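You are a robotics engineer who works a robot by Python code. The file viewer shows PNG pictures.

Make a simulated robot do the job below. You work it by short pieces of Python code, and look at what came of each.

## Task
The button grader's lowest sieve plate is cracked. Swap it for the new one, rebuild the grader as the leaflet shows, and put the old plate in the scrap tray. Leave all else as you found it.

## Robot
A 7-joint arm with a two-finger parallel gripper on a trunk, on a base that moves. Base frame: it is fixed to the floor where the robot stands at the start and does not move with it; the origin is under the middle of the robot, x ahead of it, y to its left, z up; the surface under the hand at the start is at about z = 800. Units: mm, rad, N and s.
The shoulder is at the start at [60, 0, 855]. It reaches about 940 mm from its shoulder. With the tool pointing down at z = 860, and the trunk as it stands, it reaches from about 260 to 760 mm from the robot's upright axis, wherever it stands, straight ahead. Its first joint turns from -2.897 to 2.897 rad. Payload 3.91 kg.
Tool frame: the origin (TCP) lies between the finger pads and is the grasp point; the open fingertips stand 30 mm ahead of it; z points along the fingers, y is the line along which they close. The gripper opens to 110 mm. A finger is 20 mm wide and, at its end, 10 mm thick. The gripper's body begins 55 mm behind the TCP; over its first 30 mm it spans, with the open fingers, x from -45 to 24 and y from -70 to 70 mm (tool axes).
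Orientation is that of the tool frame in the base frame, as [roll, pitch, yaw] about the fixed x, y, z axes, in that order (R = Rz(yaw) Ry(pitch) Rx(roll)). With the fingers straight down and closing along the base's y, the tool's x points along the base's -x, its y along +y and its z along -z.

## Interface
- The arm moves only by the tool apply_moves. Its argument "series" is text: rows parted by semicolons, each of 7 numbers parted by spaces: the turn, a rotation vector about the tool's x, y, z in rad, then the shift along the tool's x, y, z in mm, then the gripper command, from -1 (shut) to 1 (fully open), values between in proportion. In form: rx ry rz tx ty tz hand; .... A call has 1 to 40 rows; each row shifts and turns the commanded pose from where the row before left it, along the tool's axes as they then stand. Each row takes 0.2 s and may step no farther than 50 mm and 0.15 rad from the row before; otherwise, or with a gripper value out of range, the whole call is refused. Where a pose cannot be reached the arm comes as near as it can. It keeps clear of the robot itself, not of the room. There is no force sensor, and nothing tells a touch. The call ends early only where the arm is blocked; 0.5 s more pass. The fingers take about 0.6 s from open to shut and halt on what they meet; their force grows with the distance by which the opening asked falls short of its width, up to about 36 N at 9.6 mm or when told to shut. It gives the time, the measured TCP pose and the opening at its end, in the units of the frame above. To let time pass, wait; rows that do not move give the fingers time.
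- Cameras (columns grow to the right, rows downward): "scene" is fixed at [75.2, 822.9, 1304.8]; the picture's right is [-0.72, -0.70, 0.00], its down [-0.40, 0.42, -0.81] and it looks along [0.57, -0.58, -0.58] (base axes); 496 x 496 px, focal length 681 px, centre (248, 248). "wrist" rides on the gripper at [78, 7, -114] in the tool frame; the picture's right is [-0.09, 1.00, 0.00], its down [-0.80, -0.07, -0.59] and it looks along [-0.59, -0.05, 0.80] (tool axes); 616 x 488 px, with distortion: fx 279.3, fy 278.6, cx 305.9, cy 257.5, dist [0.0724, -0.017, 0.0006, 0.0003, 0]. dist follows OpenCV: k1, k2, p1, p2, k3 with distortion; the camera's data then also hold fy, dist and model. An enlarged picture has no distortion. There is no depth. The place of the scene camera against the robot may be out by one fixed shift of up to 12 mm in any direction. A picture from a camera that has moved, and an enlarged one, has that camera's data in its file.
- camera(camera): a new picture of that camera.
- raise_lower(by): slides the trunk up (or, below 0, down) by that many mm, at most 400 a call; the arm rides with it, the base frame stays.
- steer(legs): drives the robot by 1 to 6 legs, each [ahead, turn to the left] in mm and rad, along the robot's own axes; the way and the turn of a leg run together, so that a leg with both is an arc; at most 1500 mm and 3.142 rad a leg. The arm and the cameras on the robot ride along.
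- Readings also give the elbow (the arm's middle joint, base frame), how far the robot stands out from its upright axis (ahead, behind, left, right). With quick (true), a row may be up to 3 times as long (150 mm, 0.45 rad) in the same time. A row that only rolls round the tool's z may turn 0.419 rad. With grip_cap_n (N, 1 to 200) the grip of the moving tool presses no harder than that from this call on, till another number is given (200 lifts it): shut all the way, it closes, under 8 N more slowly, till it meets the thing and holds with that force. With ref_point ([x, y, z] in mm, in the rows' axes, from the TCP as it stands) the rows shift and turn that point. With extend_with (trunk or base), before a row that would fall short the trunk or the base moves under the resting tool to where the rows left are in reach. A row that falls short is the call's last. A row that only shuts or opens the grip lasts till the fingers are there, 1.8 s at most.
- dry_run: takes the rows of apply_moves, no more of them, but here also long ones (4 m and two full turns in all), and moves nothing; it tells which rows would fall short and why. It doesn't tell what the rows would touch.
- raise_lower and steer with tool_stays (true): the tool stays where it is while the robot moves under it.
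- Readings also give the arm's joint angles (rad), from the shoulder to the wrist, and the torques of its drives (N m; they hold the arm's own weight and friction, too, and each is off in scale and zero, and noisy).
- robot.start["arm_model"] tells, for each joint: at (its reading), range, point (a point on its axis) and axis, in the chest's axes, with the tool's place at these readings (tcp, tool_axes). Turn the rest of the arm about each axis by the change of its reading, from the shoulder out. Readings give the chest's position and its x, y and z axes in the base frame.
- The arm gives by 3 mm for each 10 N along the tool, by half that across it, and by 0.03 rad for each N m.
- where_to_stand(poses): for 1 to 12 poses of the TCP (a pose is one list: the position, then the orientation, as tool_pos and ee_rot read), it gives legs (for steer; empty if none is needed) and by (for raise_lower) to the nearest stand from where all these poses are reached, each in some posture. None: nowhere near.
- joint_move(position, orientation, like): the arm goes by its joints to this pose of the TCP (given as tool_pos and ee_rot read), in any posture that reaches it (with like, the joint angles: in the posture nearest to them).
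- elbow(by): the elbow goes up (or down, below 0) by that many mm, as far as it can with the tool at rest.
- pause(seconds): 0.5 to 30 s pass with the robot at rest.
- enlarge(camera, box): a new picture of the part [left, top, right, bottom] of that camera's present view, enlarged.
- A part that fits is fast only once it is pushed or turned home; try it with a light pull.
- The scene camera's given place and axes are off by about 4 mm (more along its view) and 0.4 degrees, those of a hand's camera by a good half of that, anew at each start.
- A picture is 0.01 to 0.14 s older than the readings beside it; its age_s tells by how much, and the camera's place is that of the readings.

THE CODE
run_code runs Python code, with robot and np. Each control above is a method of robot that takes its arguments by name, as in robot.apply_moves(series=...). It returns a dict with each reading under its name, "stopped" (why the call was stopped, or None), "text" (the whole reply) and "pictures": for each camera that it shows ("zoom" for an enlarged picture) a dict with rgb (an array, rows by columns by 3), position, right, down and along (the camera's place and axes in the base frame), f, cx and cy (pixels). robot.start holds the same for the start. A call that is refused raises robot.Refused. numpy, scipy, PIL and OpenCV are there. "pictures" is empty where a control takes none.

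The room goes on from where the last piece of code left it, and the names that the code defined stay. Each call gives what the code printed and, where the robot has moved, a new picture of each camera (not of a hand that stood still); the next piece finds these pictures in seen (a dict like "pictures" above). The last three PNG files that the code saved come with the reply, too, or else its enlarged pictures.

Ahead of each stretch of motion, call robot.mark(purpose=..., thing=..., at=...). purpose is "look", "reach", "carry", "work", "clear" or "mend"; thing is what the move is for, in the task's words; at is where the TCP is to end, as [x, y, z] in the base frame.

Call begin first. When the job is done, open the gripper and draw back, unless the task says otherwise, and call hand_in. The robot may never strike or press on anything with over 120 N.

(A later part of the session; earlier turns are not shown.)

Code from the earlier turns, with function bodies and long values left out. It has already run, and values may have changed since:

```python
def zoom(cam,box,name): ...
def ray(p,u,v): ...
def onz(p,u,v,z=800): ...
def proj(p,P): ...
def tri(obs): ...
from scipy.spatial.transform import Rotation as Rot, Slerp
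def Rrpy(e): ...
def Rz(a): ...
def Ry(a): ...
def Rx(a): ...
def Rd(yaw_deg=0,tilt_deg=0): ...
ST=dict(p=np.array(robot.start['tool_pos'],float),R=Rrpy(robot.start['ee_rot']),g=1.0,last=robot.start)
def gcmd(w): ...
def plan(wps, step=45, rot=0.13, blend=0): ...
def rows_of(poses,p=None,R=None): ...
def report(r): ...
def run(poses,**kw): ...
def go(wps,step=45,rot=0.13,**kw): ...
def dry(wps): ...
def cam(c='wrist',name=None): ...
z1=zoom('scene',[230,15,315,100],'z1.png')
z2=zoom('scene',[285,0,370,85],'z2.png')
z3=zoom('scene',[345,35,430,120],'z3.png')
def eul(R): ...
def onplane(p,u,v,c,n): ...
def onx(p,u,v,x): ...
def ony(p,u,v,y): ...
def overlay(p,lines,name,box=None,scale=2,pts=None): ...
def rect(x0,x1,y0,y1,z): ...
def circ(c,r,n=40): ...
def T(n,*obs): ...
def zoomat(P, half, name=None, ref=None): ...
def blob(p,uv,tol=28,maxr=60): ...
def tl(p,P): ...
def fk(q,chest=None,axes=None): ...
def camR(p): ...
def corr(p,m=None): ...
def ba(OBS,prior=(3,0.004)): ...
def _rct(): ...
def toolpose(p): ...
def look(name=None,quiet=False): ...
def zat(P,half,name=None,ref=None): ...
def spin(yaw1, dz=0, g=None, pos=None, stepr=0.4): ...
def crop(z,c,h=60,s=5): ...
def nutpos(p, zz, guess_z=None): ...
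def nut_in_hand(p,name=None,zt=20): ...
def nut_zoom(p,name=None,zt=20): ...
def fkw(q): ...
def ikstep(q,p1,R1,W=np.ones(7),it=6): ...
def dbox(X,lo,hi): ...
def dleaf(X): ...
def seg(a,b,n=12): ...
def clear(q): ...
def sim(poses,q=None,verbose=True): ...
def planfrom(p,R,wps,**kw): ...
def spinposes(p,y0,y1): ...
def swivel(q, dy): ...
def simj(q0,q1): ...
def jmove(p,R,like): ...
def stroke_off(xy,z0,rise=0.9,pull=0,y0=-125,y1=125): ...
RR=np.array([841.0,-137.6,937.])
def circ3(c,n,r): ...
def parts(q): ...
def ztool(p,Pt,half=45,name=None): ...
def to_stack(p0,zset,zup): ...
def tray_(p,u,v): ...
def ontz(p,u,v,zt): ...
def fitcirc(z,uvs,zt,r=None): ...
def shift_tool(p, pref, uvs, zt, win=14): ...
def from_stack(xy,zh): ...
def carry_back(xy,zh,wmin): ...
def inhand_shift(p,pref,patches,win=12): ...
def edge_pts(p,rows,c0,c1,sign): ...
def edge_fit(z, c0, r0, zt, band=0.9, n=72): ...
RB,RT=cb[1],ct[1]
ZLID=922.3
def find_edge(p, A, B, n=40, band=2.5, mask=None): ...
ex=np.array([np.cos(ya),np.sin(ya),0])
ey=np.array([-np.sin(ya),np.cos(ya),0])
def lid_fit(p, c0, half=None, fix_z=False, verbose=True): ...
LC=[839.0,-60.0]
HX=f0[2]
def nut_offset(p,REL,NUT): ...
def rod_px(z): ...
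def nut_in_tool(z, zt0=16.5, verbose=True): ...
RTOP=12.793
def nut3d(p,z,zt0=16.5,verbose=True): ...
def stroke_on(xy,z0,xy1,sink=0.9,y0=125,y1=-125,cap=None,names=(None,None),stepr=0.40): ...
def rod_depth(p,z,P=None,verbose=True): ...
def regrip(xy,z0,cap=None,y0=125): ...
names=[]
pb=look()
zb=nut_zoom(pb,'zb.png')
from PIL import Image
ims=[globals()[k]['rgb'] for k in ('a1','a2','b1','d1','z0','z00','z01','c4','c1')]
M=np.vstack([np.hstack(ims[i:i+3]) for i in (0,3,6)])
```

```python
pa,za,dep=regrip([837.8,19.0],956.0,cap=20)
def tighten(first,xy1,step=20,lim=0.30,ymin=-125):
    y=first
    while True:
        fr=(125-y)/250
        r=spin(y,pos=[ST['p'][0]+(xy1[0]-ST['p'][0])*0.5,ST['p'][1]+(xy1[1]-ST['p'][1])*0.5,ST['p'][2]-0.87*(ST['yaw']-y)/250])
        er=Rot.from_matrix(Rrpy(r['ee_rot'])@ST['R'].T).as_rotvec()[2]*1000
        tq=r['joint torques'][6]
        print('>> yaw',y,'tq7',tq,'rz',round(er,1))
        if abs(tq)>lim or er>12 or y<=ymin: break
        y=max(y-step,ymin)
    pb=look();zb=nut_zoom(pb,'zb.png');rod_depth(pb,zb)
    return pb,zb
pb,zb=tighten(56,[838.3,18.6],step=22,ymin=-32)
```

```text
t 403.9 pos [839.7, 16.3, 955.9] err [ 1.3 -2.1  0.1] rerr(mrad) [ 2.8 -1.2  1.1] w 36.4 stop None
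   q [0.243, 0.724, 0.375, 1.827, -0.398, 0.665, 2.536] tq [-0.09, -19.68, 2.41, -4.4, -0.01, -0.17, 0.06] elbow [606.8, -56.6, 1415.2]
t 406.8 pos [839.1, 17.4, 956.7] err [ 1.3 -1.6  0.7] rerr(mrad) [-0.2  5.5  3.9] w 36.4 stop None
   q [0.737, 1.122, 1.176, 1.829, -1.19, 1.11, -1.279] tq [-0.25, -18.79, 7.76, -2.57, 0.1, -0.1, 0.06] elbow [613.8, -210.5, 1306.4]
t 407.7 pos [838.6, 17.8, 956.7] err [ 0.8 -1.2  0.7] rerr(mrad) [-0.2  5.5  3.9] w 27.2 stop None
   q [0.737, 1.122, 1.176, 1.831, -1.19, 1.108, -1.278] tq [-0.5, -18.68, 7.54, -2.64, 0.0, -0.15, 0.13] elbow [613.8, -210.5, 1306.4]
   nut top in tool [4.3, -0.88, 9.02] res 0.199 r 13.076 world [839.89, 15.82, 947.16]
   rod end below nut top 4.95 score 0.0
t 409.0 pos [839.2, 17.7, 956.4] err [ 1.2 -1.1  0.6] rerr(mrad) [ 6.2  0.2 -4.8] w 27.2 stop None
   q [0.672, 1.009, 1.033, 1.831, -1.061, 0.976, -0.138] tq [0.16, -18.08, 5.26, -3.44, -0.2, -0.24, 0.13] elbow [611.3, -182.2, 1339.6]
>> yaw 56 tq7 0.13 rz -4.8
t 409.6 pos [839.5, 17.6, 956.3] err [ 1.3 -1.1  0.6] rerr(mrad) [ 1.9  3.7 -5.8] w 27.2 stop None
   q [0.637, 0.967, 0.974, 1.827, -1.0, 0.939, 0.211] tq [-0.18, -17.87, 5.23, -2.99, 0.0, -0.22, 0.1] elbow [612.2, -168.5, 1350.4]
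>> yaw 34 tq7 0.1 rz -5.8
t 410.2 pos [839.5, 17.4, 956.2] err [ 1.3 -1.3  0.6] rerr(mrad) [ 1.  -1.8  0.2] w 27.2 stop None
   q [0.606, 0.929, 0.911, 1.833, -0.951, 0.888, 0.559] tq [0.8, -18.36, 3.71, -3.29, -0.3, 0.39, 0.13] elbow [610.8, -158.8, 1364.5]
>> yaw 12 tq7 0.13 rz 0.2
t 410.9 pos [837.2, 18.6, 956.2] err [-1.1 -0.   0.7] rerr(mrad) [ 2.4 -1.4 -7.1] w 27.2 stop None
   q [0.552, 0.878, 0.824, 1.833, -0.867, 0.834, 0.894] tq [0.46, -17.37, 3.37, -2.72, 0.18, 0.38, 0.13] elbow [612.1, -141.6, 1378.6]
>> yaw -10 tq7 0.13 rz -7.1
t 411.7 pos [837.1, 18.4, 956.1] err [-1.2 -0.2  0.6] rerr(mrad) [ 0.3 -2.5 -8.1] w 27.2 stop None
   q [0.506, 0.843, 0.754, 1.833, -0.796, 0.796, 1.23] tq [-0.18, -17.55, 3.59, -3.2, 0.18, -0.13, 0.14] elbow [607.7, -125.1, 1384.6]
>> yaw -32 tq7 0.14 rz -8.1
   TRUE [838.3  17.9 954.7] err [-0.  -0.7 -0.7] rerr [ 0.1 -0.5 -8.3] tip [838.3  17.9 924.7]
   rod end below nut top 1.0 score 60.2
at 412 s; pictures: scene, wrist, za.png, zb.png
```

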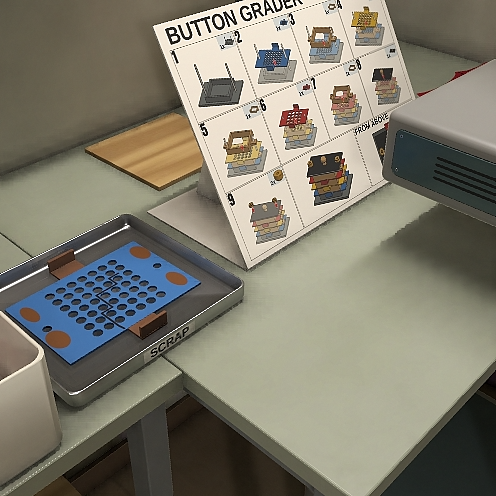

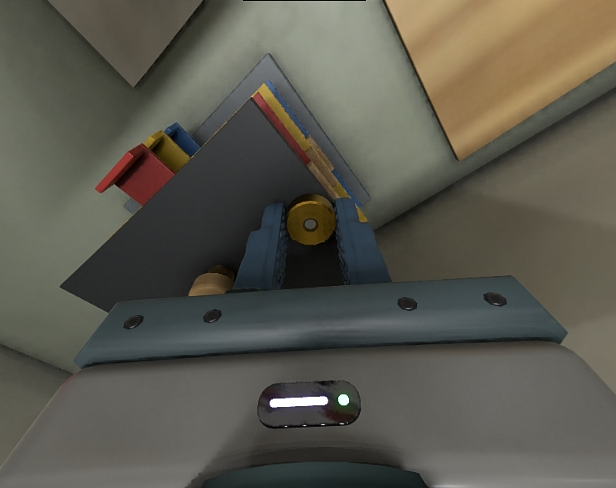

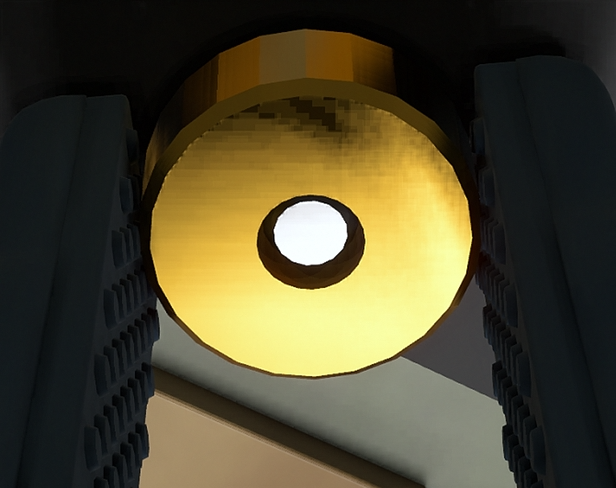

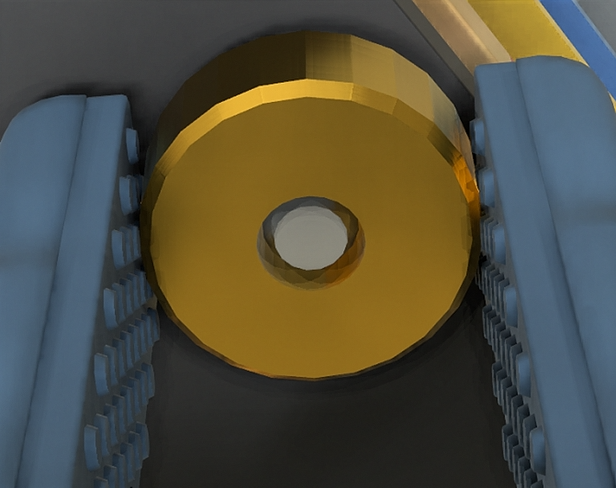

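```python
pb,zb=tighten(-55,[838.3,18.6],step=23,ymin=-124)
```

```text
t 412.4 pos [836.9, 18.2, 956.0] err [-1.4 -0.4  0.6] rerr(mrad) [-0.7 -2.5 -1.7] w 27.2 stop None
   q [0.452, 0.812, 0.672, 1.831, -0.717, 0.757, 1.571] tq [-0.7, -17.68, 4.0, -3.89, 0.14, -0.64, 0.09] elbow [609.7, -109.3, 1394.7]
>> yaw -55 tq7 0.09 rz -1.7
t 413.2 pos [836.7, 18.1, 955.9] err [-1.6 -0.5  0.6] rerr(mrad) [-0.9 -0.6 -3.2] w 27.2 stop None
   q [0.394, 0.78, 0.588, 1.833, -0.632, 0.724, 1.908] tq [-1.35, -18.92, 4.16, -5.14, 0.24, -0.68, 0.16] elbow [605.4, -93.7, 1403.9]
>> yaw -78 tq7 0.16 rz -3.2
t 413.9 pos [836.6, 18.4, 954.6] err [-1.7 -0.2 -0.6] rerr(mrad) [0.1 0.6 1.2] w 27.2 stop None
   q [0.318, 0.749, 0.48, 1.831, -0.518, 0.689, 2.217] tq [-0.38, -19.35, 2.86, -6.42, -0.01, -0.89, 0.13] elbow [608.3, -75.2, 1407.0]
>> yaw -101 tq7 0.13 rz 1.2
t 414.6 pos [836.4, 18.5, 954.5] err [-1.9 -0.1 -0.6] rerr(mrad) [-1.3  1.6 -7.4] w 27.2 stop None
   q [0.25, 0.73, 0.389, 1.833, -0.424, 0.665, 2.55] tq [-0.85, -19.76, 2.64, -5.49, 0.17, -0.77, 0.1] elbow [605.6, -57.0, 1415.5]
>> yaw -124 tq7 0.1 rz -7.4
   TRUE [836.7  17.6 955.2] err [-1.6 -1.   0.1] rerr [-0.2  0.8 -3.4] tip [836.7  17.6 925.2]
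   rod end below nut top 0.7 score 40.9
at 415 s; pictures: scene, wrist, zb.png
```

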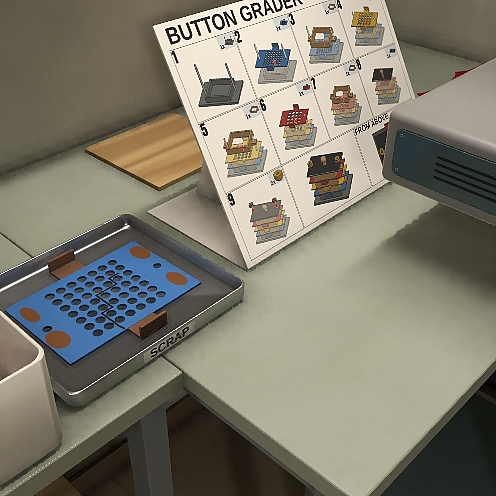

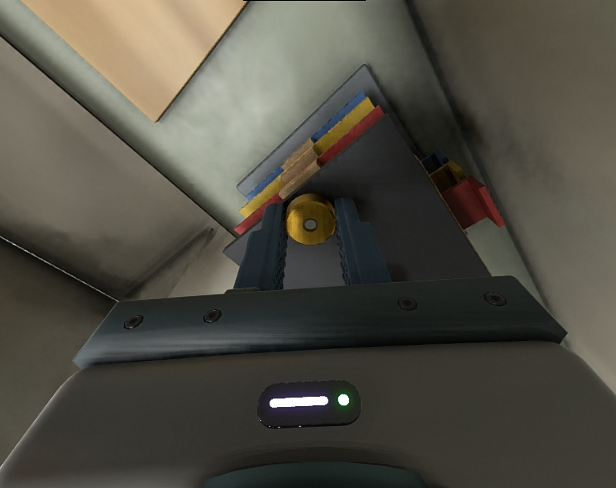

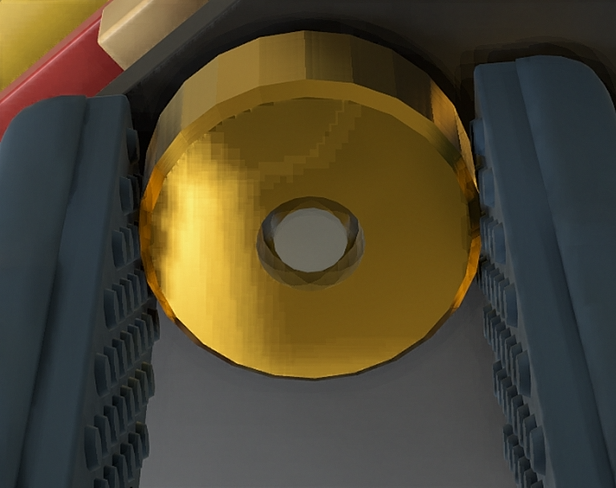

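```python
def nut3d(p,z,zt0=18,verbose=True):
    cz=corr(z);cp=z['tR'].T@(np.array(cz['position'])-z['tp']);res_=[]
    for c0 in ([0.5,0.2],[-1,0.2],[2,0.2],[-2.5,0.2],[3.5,0.2]):
        zt=zt0
        c,r,res=edge_fit(z,c0,RTOP,zt,band=0.9)
        for it in range(2):
            k=RTOP/r
            P=cp+k*(np.array([c[0],c[1],zt])-cp);c,zt=P[:2],P[2]
            c,r,res=edge_fit(z,c,RTOP,zt,band=0.4)
        cb,rb,resb=edge_fit(z,c,RB,zt,band=0.4)
        res_.append((res+resb+abs(rb-RB)+np.linalg.norm(cb-c)+0.03*abs(zt-zt0),np.array([c[0],c[1],zt])))
    sc,P=min(res_,key=lambda x:x[0]);W=p['tp']+p['tR']@P
    if verbose: print('   nut top in tool',np.round(P,2).tolist(),'score',round(sc,2),'world',np.round(W,2).tolist())
    return P,W
P,W=nut3d(pa,za);rod_depth(pa,za,P);P,W=nut3d(pb,zb);rod_depth(pb,zb,P)
pa,za,dep=regrip([837.8,19.0],955.8,cap=20)
pb,zb=tighten(102,[838.3,18.6],step=23,ymin=-13)
```

```text
nut top in tool [1.23, 0.23, 18.35] score 0.07 world [837.2, 17.71, 937.84]
   rod end below nut top 1.55 score 187.6
   nut top in tool [1.2, 0.21, 18.14] score 0.32 world [837.56, 18.51, 937.1]
   rod end below nut top 0.7 score 41.0
t 415.1 pos [838.5, 17.7, 954.8] err [ 0.2 -0.9 -0.3] rerr(mrad) [-1.3  1.6  1.6] w 36.2 stop None
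   q [0.248, 0.73, 0.389, 1.829, -0.424, 0.667, 2.546] tq [0.24, -18.91, 2.59, -4.57, -0.02, -0.13, 0.05] elbow [606.3, -57.6, 1411.9]
t 417.7 pos [837.8, 20.1, 957.2] err [0.  1.1 1.4] rerr(mrad) [2.  0.7 4.9] w 36.2 stop None
   q [0.744, 1.133, 1.19, 1.836, -1.204, 1.121, -1.271] tq [-0.25, -19.08, 7.46, -2.4, 0.02, -0.23, 0.14] elbow [612.5, -213.7, 1301.7]
t 418.6 pos [838.1, 20.3, 957.1] err [0.3 1.3 1.3] rerr(mrad) [2.  0.7 4.9] w 26.0 stop None
   q [0.742, 1.133, 1.189, 1.834, -1.204, 1.119, -1.271] tq [0.02, -18.6, 7.68, -2.37, 0.03, -0.21, 0.1] elbow [613.1, -212.2, 1300.1]
   nut top in tool [2.15, 0.21, 19.33] score 0.1 world [836.93, 17.64, 936.19]
   rod end below nut top 0.7 score 190.2
t 419.4 pos [838.6, 20.4, 956.2] err [0.6 1.6 0.5] rerr(mrad) [ 4.9 -3.6  8.3] w 25.2 stop None
   q [0.726, 1.094, 1.145, 1.836, -1.166, 1.072, -0.894] tq [0.81, -18.58, 6.07, -2.12, 0.18, 0.35, 0.12] elbow [611.5, -205.8, 1311.9]
>> yaw 102 tq7 0.12 rz 8.3
t 420.1 pos [839.1, 20.4, 956.1] err [0.9 1.7 0.5] rerr(mrad) [ 2.5 -3.1  1.8] w 25.2 stop None
   q [0.7, 1.049, 1.091, 1.834, -1.115, 1.023, -0.511] tq [1.12, -19.13, 5.47, -3.19, -0.13, 0.5, 0.12] elbow [612.7, -194.8, 1327.0]
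>> yaw 79 tq7 0.12 rz 1.8
t 420.9 pos [839.1, 20.1, 956.5] err [0.9 1.4 0.9] rerr(mrad) [ 2.4 -3.6  2.2] w 25.2 stop None
   q [0.67, 1.007, 1.037, 1.831, -1.061, 0.983, -0.145] tq [1.55, -20.35, 5.65, -4.13, -0.31, 0.35, 0.16] elbow [610.0, -181.1, 1339.9]
>> yaw 56 tq7 0.16 rz 2.2
t 421.7 pos [839.5, 19.7, 956.5] err [1.2 1.1 1. ] rerr(mrad) [ 2.4 -0.8 -1.4] w 25.2 stop None
   q [0.637, 0.965, 0.972, 1.829, -1.004, 0.934, 0.229] tq [1.01, -19.26, 4.96, -3.45, 0.03, 0.42, 0.14] elbow [611.1, -169.1, 1351.1]
>> yaw 33 tq7 0.14 rz -1.4
t 422.4 pos [839.7, 18.5, 956.1] err [ 1.4 -0.1  0.7] rerr(mrad) [ 0.1 -4.   9.1] w 25.1 stop None
   q [0.602, 0.925, 0.908, 1.831, -0.946, 0.885, 0.581] tq [0.73, -18.95, 4.57, -3.07, 0.12, 0.33, 0.13] elbow [608.0, -159.0, 1364.3]
>> yaw 10 tq7 0.13 rz 9.1
t 423.1 pos [839.6, 18.0, 956.0] err [ 1.3 -0.6  0.7] rerr(mrad) [ 1.9 -7.6  6.3] w 25.2 stop None
   q [0.557, 0.876, 0.831, 1.836, -0.871, 0.833, 0.937] tq [0.5, -17.7, 3.51, -1.59, 0.48, 0.91, 0.19] elbow [609.4, -141.2, 1378.6]
>> yaw -13 tq7 0.19 rz 6.3
   TRUE [838.6  18.  954.9] err [ 0.3 -0.6 -0.5] rerr [ 1.7 -6.7  7.1] tip [838.8  18.  924.9]
   rod end below nut top 0.2 score 73.4
at 423 s; pictures: scene, wrist, za.png, zb.png
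```

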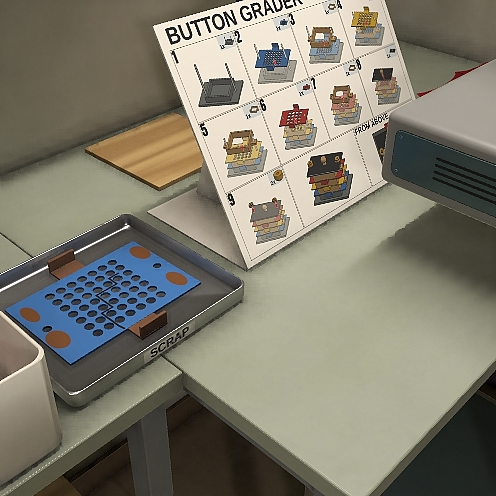

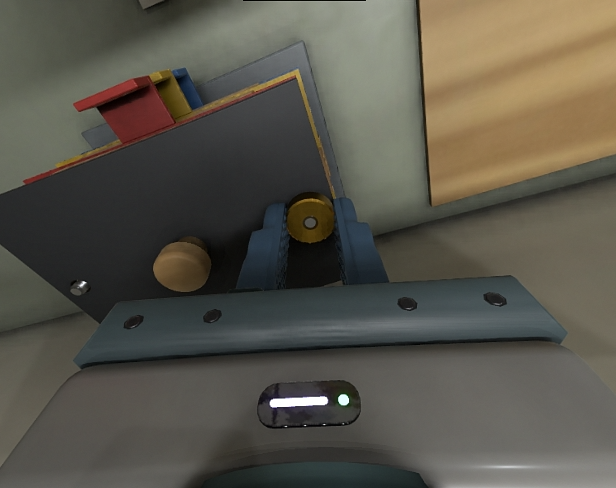

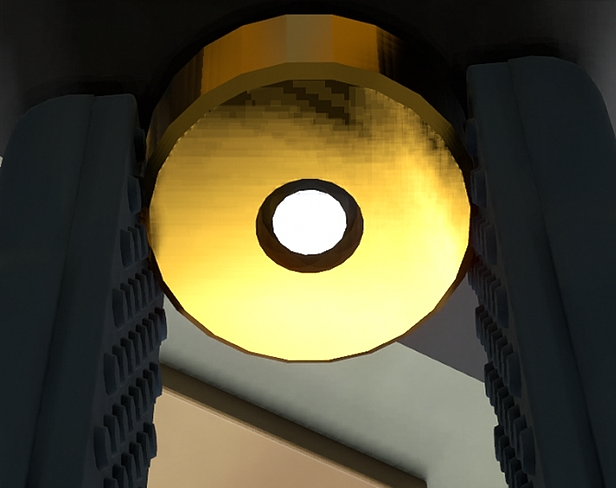

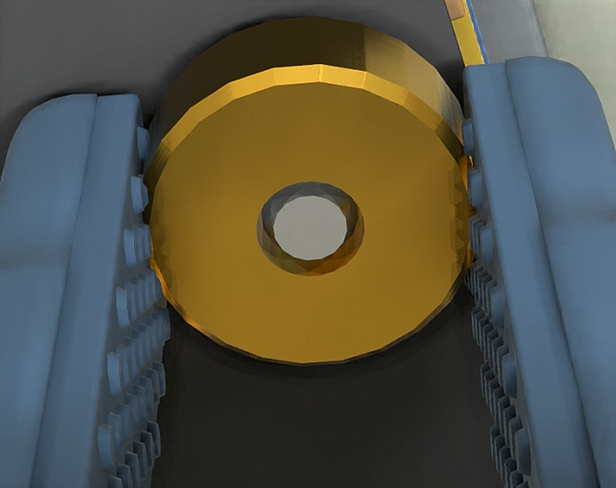

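```python
pb,zb=tighten(-30,[838.3,18.6],step=17,ymin=-64,lim=0.32)
```

```text
t 423.8 pos [839.0, 18.2, 955.9] err [ 0.7 -0.4  0.6] rerr(mrad) [ 2.1 -3.5  5. ] w 25.2 stop None
   q [0.531, 0.857, 0.787, 1.833, -0.824, 0.813, 1.199] tq [0.81, -18.53, 3.77, -3.0, 0.22, 0.26, 0.28] elbow [611.5, -137.2, 1381.4]
>> yaw -30 tq7 0.28 rz 5.0
t 424.5 pos [838.8, 18.0, 955.8] err [ 0.5 -0.6  0.6] rerr(mrad) [ 0.4 -1.8  9.7] w 25.2 stop None
   q [0.48, 0.824, 0.714, 1.831, -0.752, 0.78, 1.443] tq [-0.07, -18.44, 3.98, -4.37, 0.35, 0.03, 0.28] elbow [606.4, -116.0, 1388.9]
>> yaw -47 tq7 0.28 rz 9.7
t 425.1 pos [838.5, 17.9, 955.7] err [ 0.2 -0.7  0.6] rerr(mrad) [-0.6 -1.  11.4] w 25.6 stop None
   q [0.44, 0.806, 0.654, 1.831, -0.698, 0.752, 1.7] tq [0.26, -18.9, 3.79, -4.57, 0.38, -0.18, 0.42] elbow [609.5, -109.1, 1398.4]
>> yaw -64 tq7 0.42 rz 11.4
   TRUE [839.   17.5 955.6] err [ 0.7 -1.1  0.5] rerr [ 1.   0.7 10.4] tip [838.9  17.5 925.6]
   rod end below nut top 0.05 score 47.1
at 425 s; pictures: scene, wrist, zb.png
```

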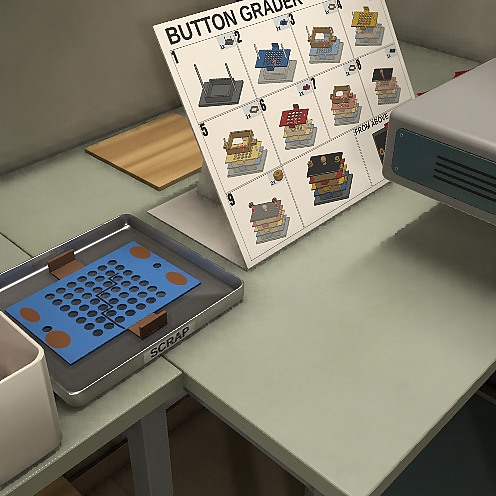

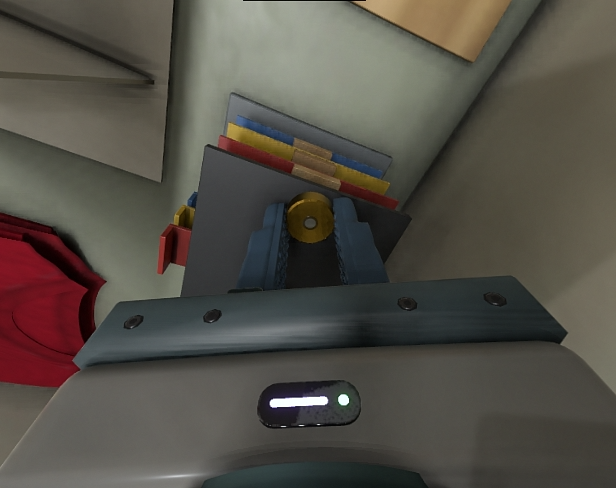

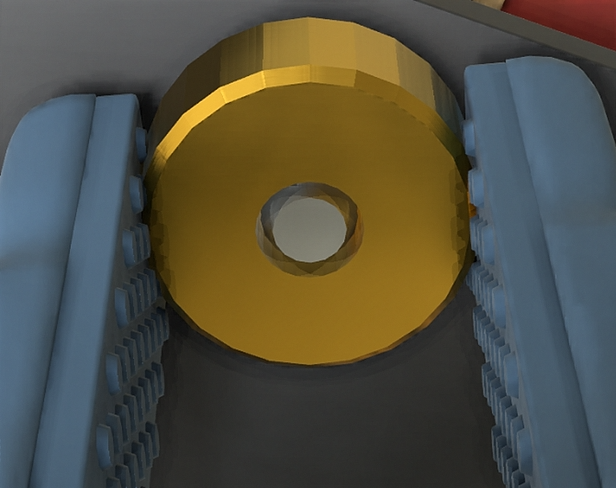

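```python
f=lid_fit(pb,LC,half=(HX,92.0),fix_z=True)
print(LC)
Image.fromarray(np.hstack([z1['rgb'],z2['rgb'],z3['rgb']])).save('m.png')
```

```text
   lid [836.98, -57.64, 60.45] yaw 0.53 {'far': (6, 6), 'near': (35, 39), 'left': (24, 34), 'right': (0, 0)}
[839.0, -60.0]
at 425 s; pictures: m.png
```

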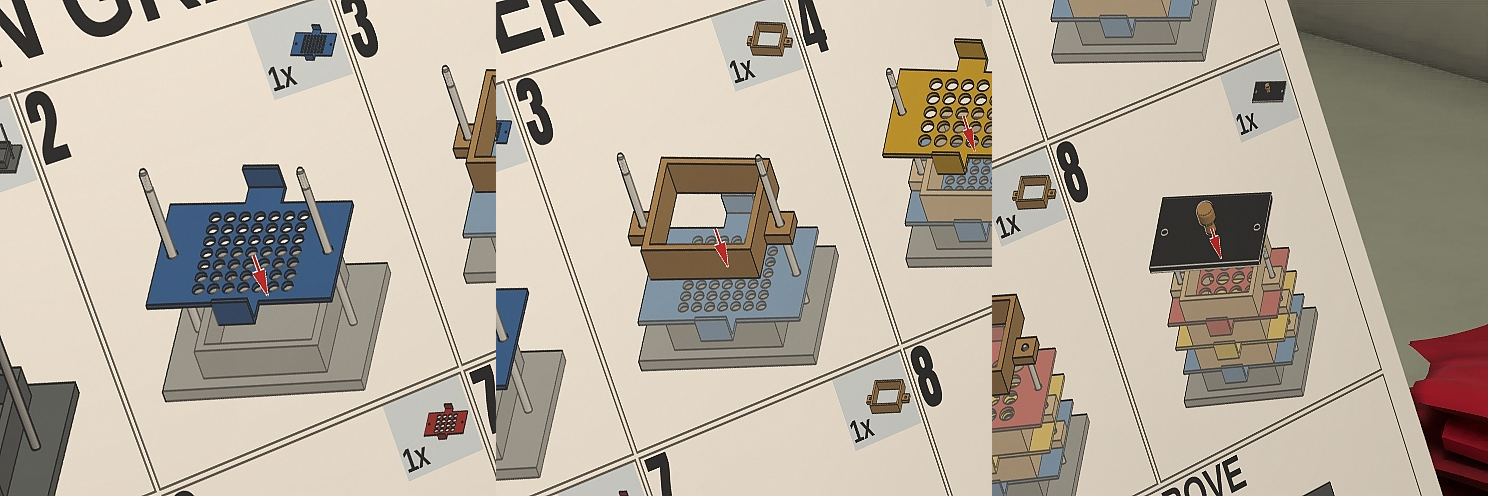

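```python
r=spin(-74,dz=-0.03)
pb=look();zb=nut_zoom(pb,'zb.png');rod_depth(pb,zb)
f=lid_fit(pb,LC,half=(HX,92.0),fix_z=True)
```

```text
t 425.8 pos [838.7, 17.4, 955.3] err [ 0.4 -1.2  0.2] rerr(mrad) [-0.3  4.7  6. ] w 26.8 stop None
   q [0.407, 0.791, 0.607, 1.826, -0.649, 0.74, 1.84] tq [-0.48, -18.96, 4.36, -5.14, 0.29, -0.78, 0.33] elbow [610.5, -98.1, 1400.9]
   TRUE [838.9  16.5 955.6] err [ 0.6 -2.1  0.4] rerr [-1.8  5.1  7.3] tip [838.7  16.4 925.6]
   rod end below nut top 0.05 score 35.6
   lid [836.97, -58.71, 60.56] yaw 0.24 {'far': (3, 12), 'near': (32, 33), 'left': (17, 39), 'right': (0, 0)}
at 426 s; pictures: scene, wrist, zb.png
```

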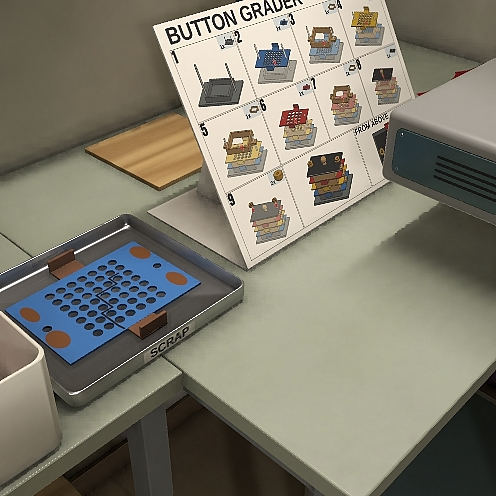

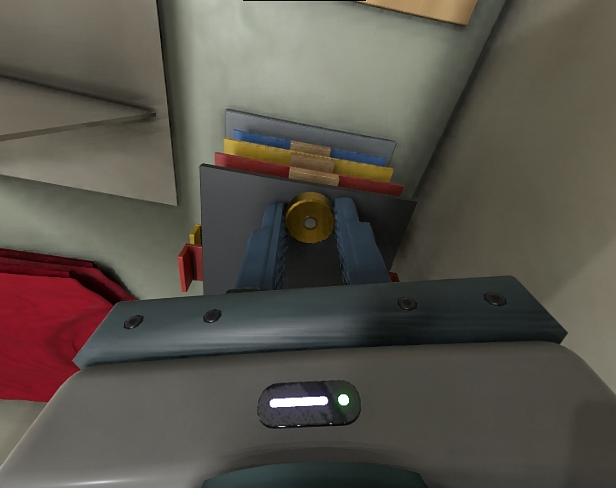

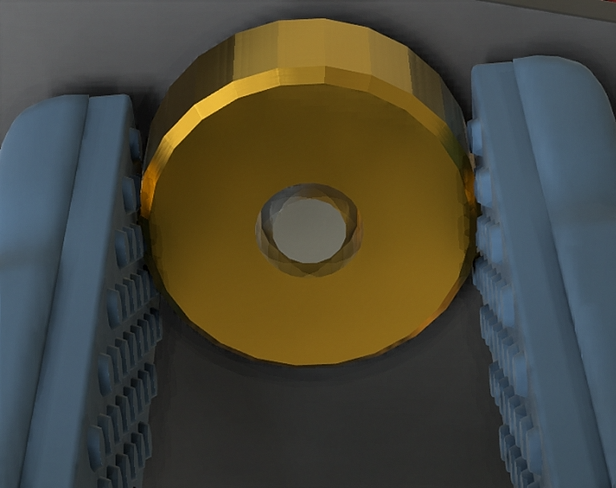

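```python
go([(None,None,-1)],grip_cap_n=200)
p1=look(quiet=True);zc=nut_zoom(p1,'za.png')
r=spin(-86,dz=-0.03)
pb=look();zb=nut_zoom(pb,'zb.png');rod_depth(pb,zb)
f=lid_fit(pb,LC,half=(HX,92.0),fix_z=True)
```

```text
t 426.3 pos [838.7, 17.3, 955.3] err [ 0.4 -1.3  0.2] rerr(mrad) [2.9 4.6 1. ] w 26.3 stop None
   q [0.41, 0.791, 0.609, 1.826, -0.646, 0.738, 1.84] tq [-0.34, -19.64, 3.48, -5.6, 0.02, -0.83, 0.35] elbow [609.0, -95.9, 1400.7]
t 426.9 pos [837.7, 17.6, 955.4] err [-0.6 -1.   0.3] rerr(mrad) [-1.4  5.5 18.4] w 27.1 stop None
   q [0.368, 0.773, 0.555, 1.827, -0.595, 0.719, 1.998] tq [-0.43, -19.51, 3.53, -6.06, 0.22, -0.84, 0.43] elbow [609.3, -91.4, 1404.8]
   TRUE [837.5  17.5 955.2] err [-0.8 -1.1  0.1] rerr [-1.4  3.9 17.2] tip [837.4  17.4 925.2]
   rod end below nut top 0.05 score 37.9
   lid [837.61, -57.42, 62.02] yaw 1.36 {'far': (8, 24), 'near': (5, 24), 'left': (29, 29), 'right': (0, 0)}
at 427 s; pictures: scene, wrist, za.png, zb.png
```

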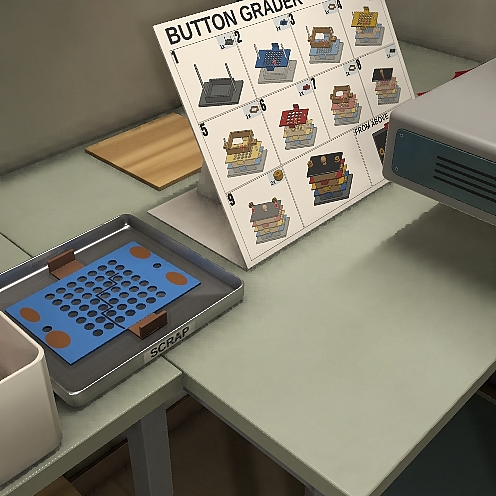

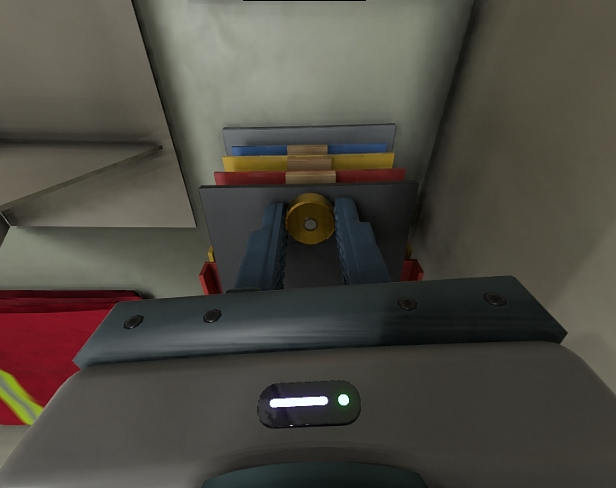

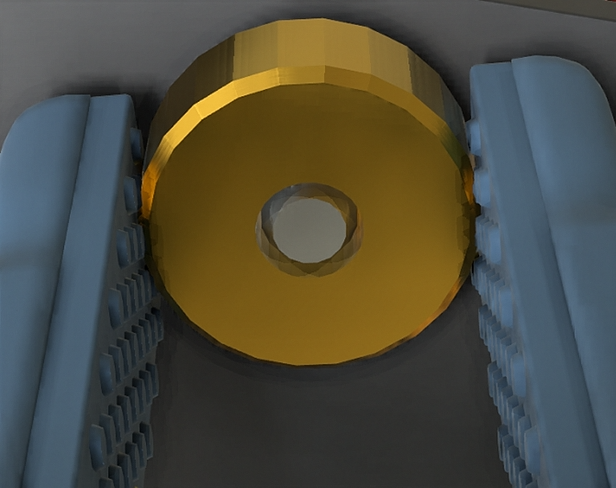

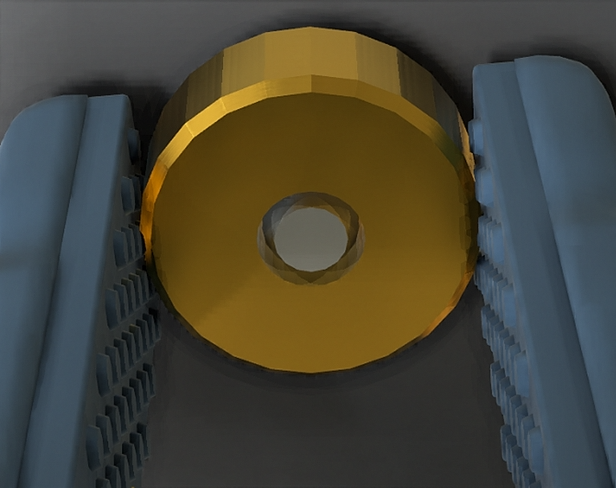

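```python
N2=np.array([860.3,-233.5])
wp=[([838.3,18.6,957],Rd(-86),gcmd(40)),
    ([838.3,16,985],Rd(-80),gcmd(42),20),
    ([842,-60,1000],Rd(-20),gcmd(42)),
    ([852,-190,990],Rd(65),gcmd(42)),
    ([860,-232,950],Rd(90),gcmd(42)),
    ([N2[0],N2[1],885],Rd(90),gcmd(42),30)]
ps=plan(wp);print(len(ps))
q,w=sim(ps);print(w)
```

```text
31
  sim {'back': (36, 'body', 30)} jmargin 0.74 q [1.04, 1.28, 1.04, 1.52, -1.21, 1.08, -1.25] elbow [ 550.7 -299.5 1244.1]
{'shelf': (85, 'fore', 2), 'brk': (153, 'wrist', 2), 'brk2': (134, 'wrist', 2), 'leaf': (80, 'cam', 13), 'back': (36, 'body', 30), 'side': (145, 'elb', 30), 'chest': (224, 'elb', 30)}
at 427 s; pictures: none, as the robot has not moved
```

```python
robot.mark(purpose='clear',thing='left nut',at=[838.3,16,985])
go([(None,None,gcmd(40))])
assert ST['last']['width']>34
robot.mark(purpose='reach',thing='right nut',at=[860.3,-233.5,832.3])
go(wp[1:]);ST['yaw']=90
p=look();zn=zat([N2[0],N2[1],815],40,'z.png',p)
```

```text
t 427.5 pos [838.7, 19.5, 954.7] err [ 0.4  0.9 -0.4] rerr(mrad) [ 4.  -0.3 -0.6] w 39.6 stop None
   q [0.368, 0.771, 0.552, 1.827, -0.588, 0.712, 2.009] tq [-0.05, -19.42, 3.21, -4.09, 0.06, -0.26, 0.12] elbow [609.5, -85.8, 1404.8]
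t 434.1 pos [862.6, -233.3, 885.0] err [2.3 0.2 0. ] rerr(mrad) [ 0.  -2.6  0.8] w 42.1 stop None
   q [1.018, 1.283, 1.037, 1.518, -1.213, 1.075, -1.25] tq [-0.28, -21.63, 7.37, -2.46, 0.01, -0.21, 0.08] elbow [556.1, -299.3, 1245.0]
   TRUE [ 861.6 -231.9  884.8] err [ 1.3  1.6 -0.2] rerr [ 1.7 -2.7  4. ] tip [ 861.7 -231.8  854.8]
at 434 s; pictures: scene, wrist, z.png
```

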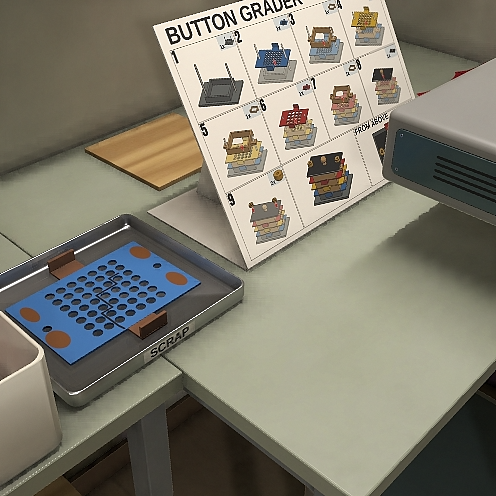

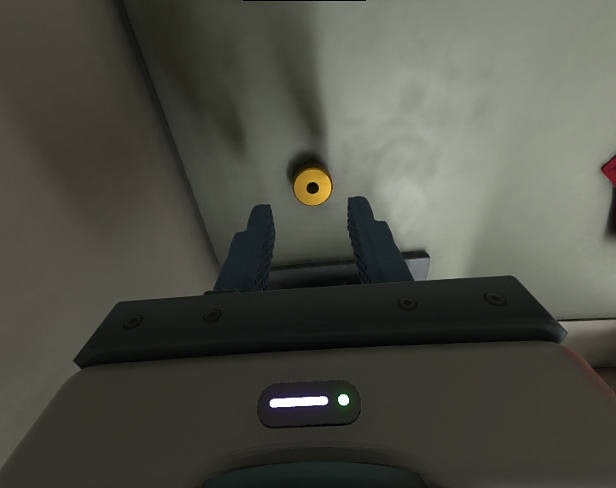

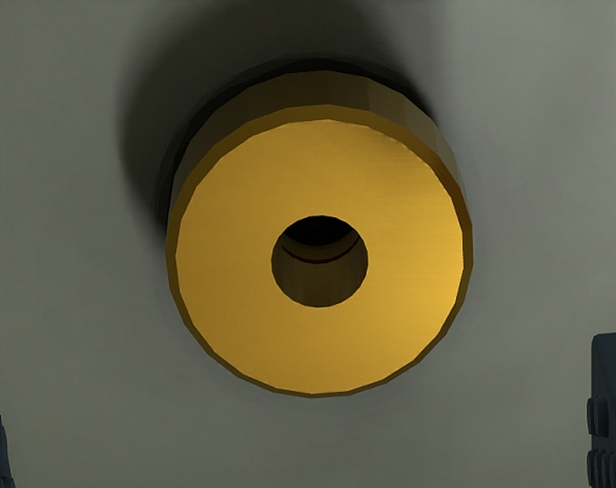

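```python
zt=(p['tR'].T@(np.array([N2[0],N2[1],815])-p['tp']))
print(zt)
c=ontz(zn,320,261,zt[2]);print(c)
c,r,res=edge_fit(zn,c[:2],RB,zt[2],band=0.8);print(c,r,res)
c2,r2,res=edge_fit(zn,c,RTOP,zt[2],band=0.4);print(c2,r2,res)
Wn=p['tp']+p['tR']@np.array([c[0],c[1],zt[2]]);print(Wn)
```

```text
[ 1.7  1.5 69.8]
[ 0.4  2.1 69.8]
[0.4 2.1] 4.327 0.017
[0.4 2.1] 12.83 0.023
[ 859.7 -232.1  815. ]
at 434 s; pictures: none, as the robot has not moved
```

```python
go([([860.2,-233.2,845],None,gcmd(40),20),([860.2,-233.2,832.5],None,gcmd(38),6.5)])
p=look();zn=nut_zoom(p,'z.png');P,W=nut3d(p,zn)
```

```text
t 435.7 pos [862.2, -231.3, 832.7] err [2.  1.9 0.2] rerr(mrad) [ 2.  -0.6  0.8] w 37.7 stop None
   q [0.991, 1.365, 0.981, 1.485, -1.271, 1.018, -1.236] tq [-0.27, -22.1, 7.4, -1.88, 0.01, -0.17, 0.11] elbow [566.6, -300.5, 1213.1]
   TRUE [ 861.1 -233.   832.8] err [0.9 0.2 0.3] rerr [ 1.1 -2.4  2.2] tip [ 861.2 -232.9  802.8]
   nut top in tool [1.14, 1.54, 17.71] score 0.08 world [859.61, -234.09, 815.08]
at 436 s; pictures: scene, wrist, z.png
```

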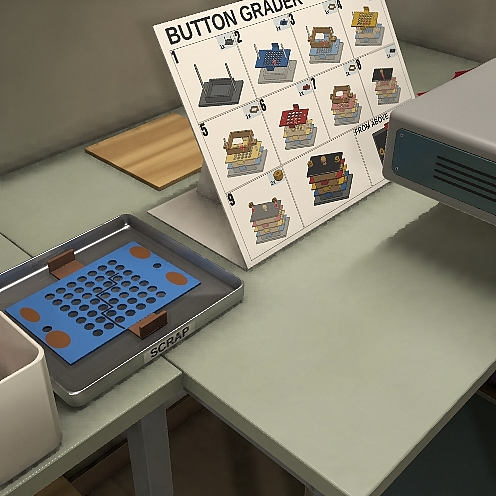

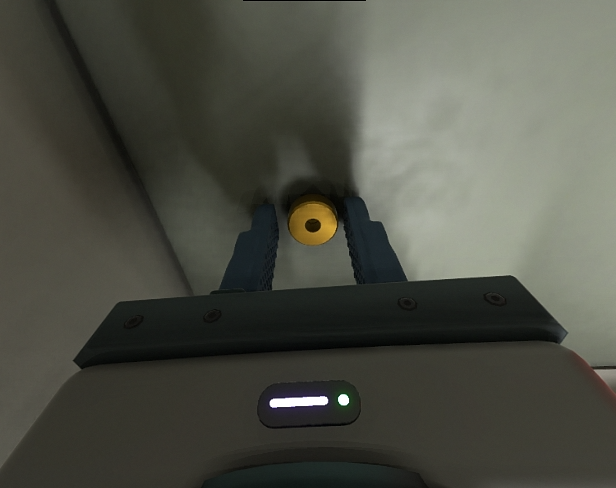

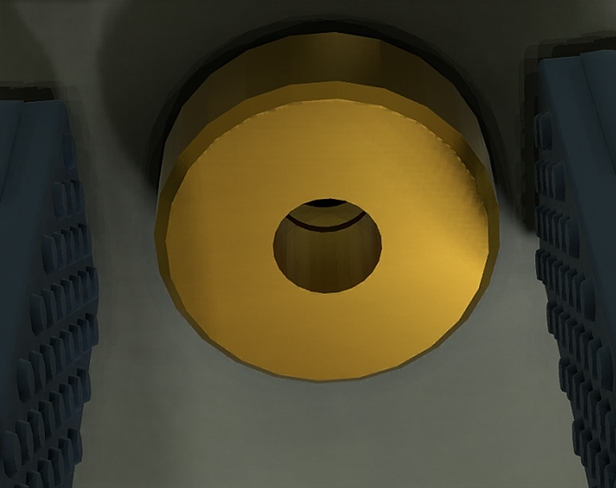

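```python
go([(None,None,-1)])
assert 23<ST['last']['width']<28
wp=[([860,-233,900],Rd(90),-1,35),([857,-226,975],Rd(100),-1,40),([848,-185,1004],Rd(115),-1,40),([841,-145,1006],Rd(125),-1,30),([840.6,-137.6,1006],Rd(125),-1,8)]
robot.mark(purpose='carry',thing='right nut',at=[841.0,-137.6,959.0])
q,w=sim(plan([([860.2,-233.2,850],None,-1,10)]+wp));print(w);assert w['shelf'][0]>25 and w['back'][0]>15
go([([860.2,-233.2,850],None,-1,10)])
assert 23<ST['last']['width']<28
go(wp);ST['yaw']=125
p=look('w.png');zn=nut_zoom(p);P,W=nut3d(p,zn)
zr=zat(RR,40,'z.png',p)
f0=lid_fit(p,LC,fix_z=True)
```

```text
t 436.3 pos [862.1, -231.4, 832.5] err [1.9 1.8 0. ] rerr(mrad) [ 2.  -0.6  0.8] w 25.2 stop None
   q [0.991, 1.365, 0.981, 1.484, -1.271, 1.018, -1.236] tq [-0.31, -22.31, 7.52, -2.15, 0.03, -0.18, 0.09] elbow [566.6, -300.5, 1213.1]
  sim {'back': (36, 'body', 5)} jmargin 0.71 q [1.06, 1.1, 1.27, 1.74, -1.13, 1.22, -1.64] elbow [ 535.7 -279.8 1314.8]
{'shelf': (209, 'wrist', 11), 'brk': (276, 'wrist', 11), 'brk2': (272, 'wrist', 11), 'leaf': (129, 'body', 11), 'back': (36, 'body', 5), 'side': (145, 'elb', 2), 'chest': (211, 'elb', 0)}
t 437.2 pos [861.6, -233.7, 851.6] err [ 1.4 -0.5  1.6] rerr(mrad) [ 2.  -2.6  0.8] w 25.2 stop None
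   q [1.0, 1.332, 0.995, 1.499, -1.246, 1.033, -1.241] tq [-0.51, -21.73, 7.64, -2.31, 0.13, -0.08, 0.04] elbow [559.0, -298.0, 1225.7]
t 439.5 pos [842.6, -137.4, 1007.3] err [2.  0.2 1.3] rerr(mrad) [-0.4  4.1 -1.1] w 25.2 stop None
   q [1.037, 1.107, 1.269, 1.731, -1.131, 1.236, -1.641] tq [-0.25, -18.69, 8.29, -3.23, 0.12, -0.1, 0.07] elbow [536.3, -279.1, 1316.7]
   TRUE [ 841.3 -137.  1007.1] err [0.7 0.6 1.1] rerr [ 0.5  3.2 -1.3] tip [ 841.2 -137.   977.1]
   nut top in tool [1.17, 0.22, 17.54] score 0.12 world [841.74, -138.05, 989.52]
   lid [1436.55, -48.31, -536.06] yaw 1.34 {'far': (50, 68), 'near': (0, 0), 'left': (0, 0), 'right': (7, 17)}
at 440 s; pictures: scene, wrist, w.png, z.png
```

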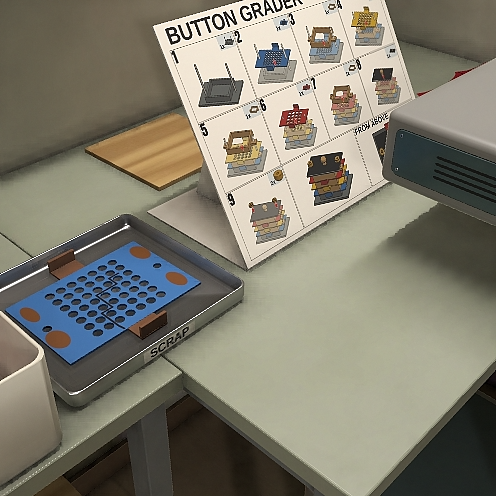

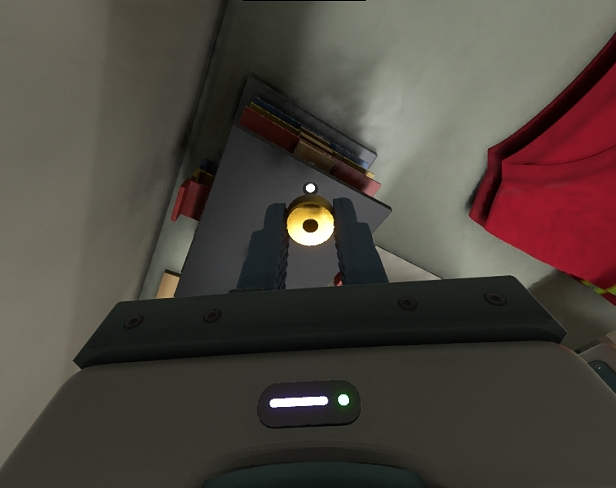

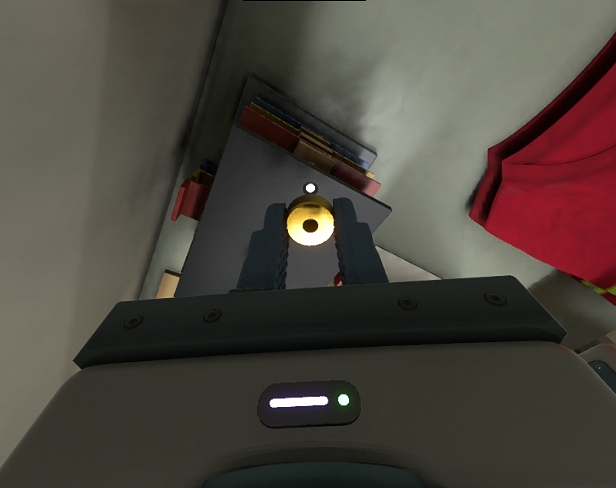

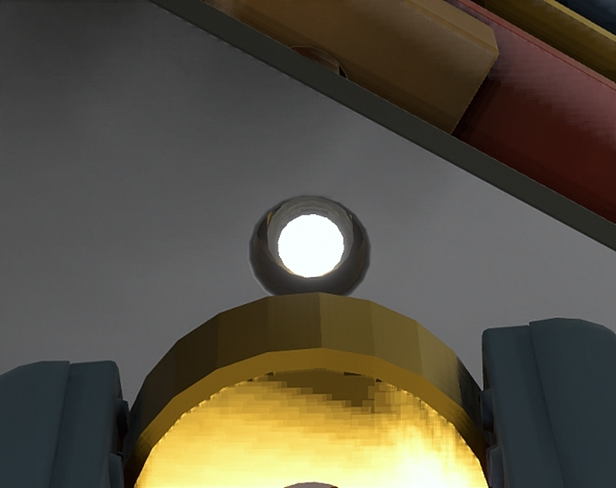

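```python
NUT2=np.array([P[0],P[1],P[2]+15]);print(NUT2)
tip=onz(corr(zr),310.5,245.5,936.8);print('tip',tip,'nut bottom',p['tp']+p['tR']@NUT2)
print(ex,ey,HX,ZLID)
C=np.array([838.6,-59.5,ZLID]);cn=C-HX*ex-92*ey;cf=C+HX*ex-92*ey
zc1=zat(cn,25,'c1.png',p);zc2=zat(cf,25,'c2.png',p)
phov=p
```

```text
[ 1.2  0.2 32.5]
tip [ 840.8 -137.6  936.8] nut bottom [ 841.7 -138.   974.5]
[1. 0. 0.] [-0.  1.  0.] 61.15542549592257 922.3
at 440 s; pictures: c1.png, c2.png
```

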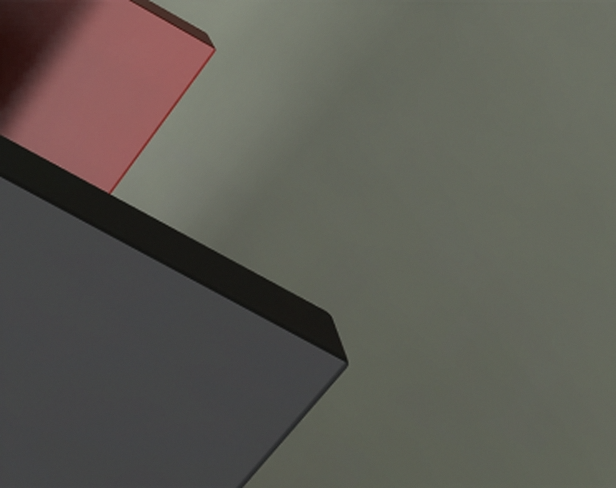

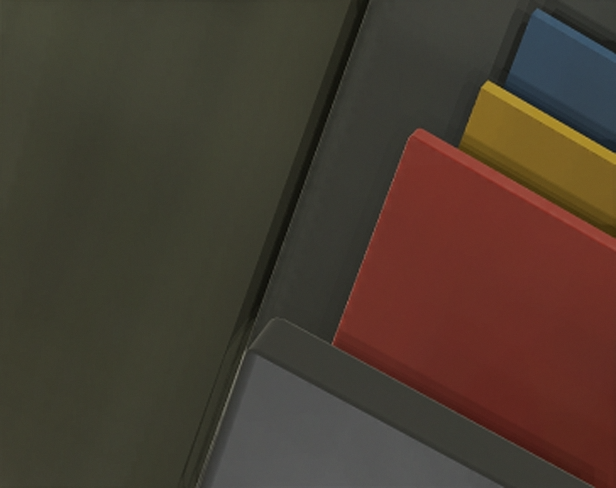

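```python
A0=onz(corr(zc1),347,363,ZLID);B0=onz(corr(zc2),248.5,348.5,ZLID);print(A0,B0,np.linalg.norm(A0-B0))
RELR=tip[:2]-(A0+B0)[:2]/2;L0=np.linalg.norm(A0-B0);print(RELR)
tgt=np.array([840.3,-137.2])
go([([tgt[0],tgt[1],982],None,-1,12),([tgt[0],tgt[1],972.2],None,-1,5)])
p=look('w.png')
zc1=zat(A0,25,'c1.png',p);zc2=zat(B0,25,'c2.png',p)
```

```text
[ 772.6 -147.7  922.3] [ 902.8 -144.1  922.3] 130.28722371296544
[3.1 8.3]
t 441.0 pos [842.3, -137.2, 974.0] err [2.  0.  1.8] rerr(mrad) [-0.4  4.1 -1.1] w 25.2 stop None
   q [1.023, 1.148, 1.227, 1.744, -1.18, 1.19, -1.616] tq [0.06, -19.87, 7.95, -2.49, -0.05, -0.26, 0.14] elbow [545.9, -281.6, 1295.4]
   TRUE [ 839.5 -136.9  975.1] err [-0.8  0.3  2.9] rerr [ 1.3  4.6 -1.9] tip [ 839.4 -136.8  945.1]
at 441 s; pictures: scene, wrist, w.png, c1.png, c2.png
```

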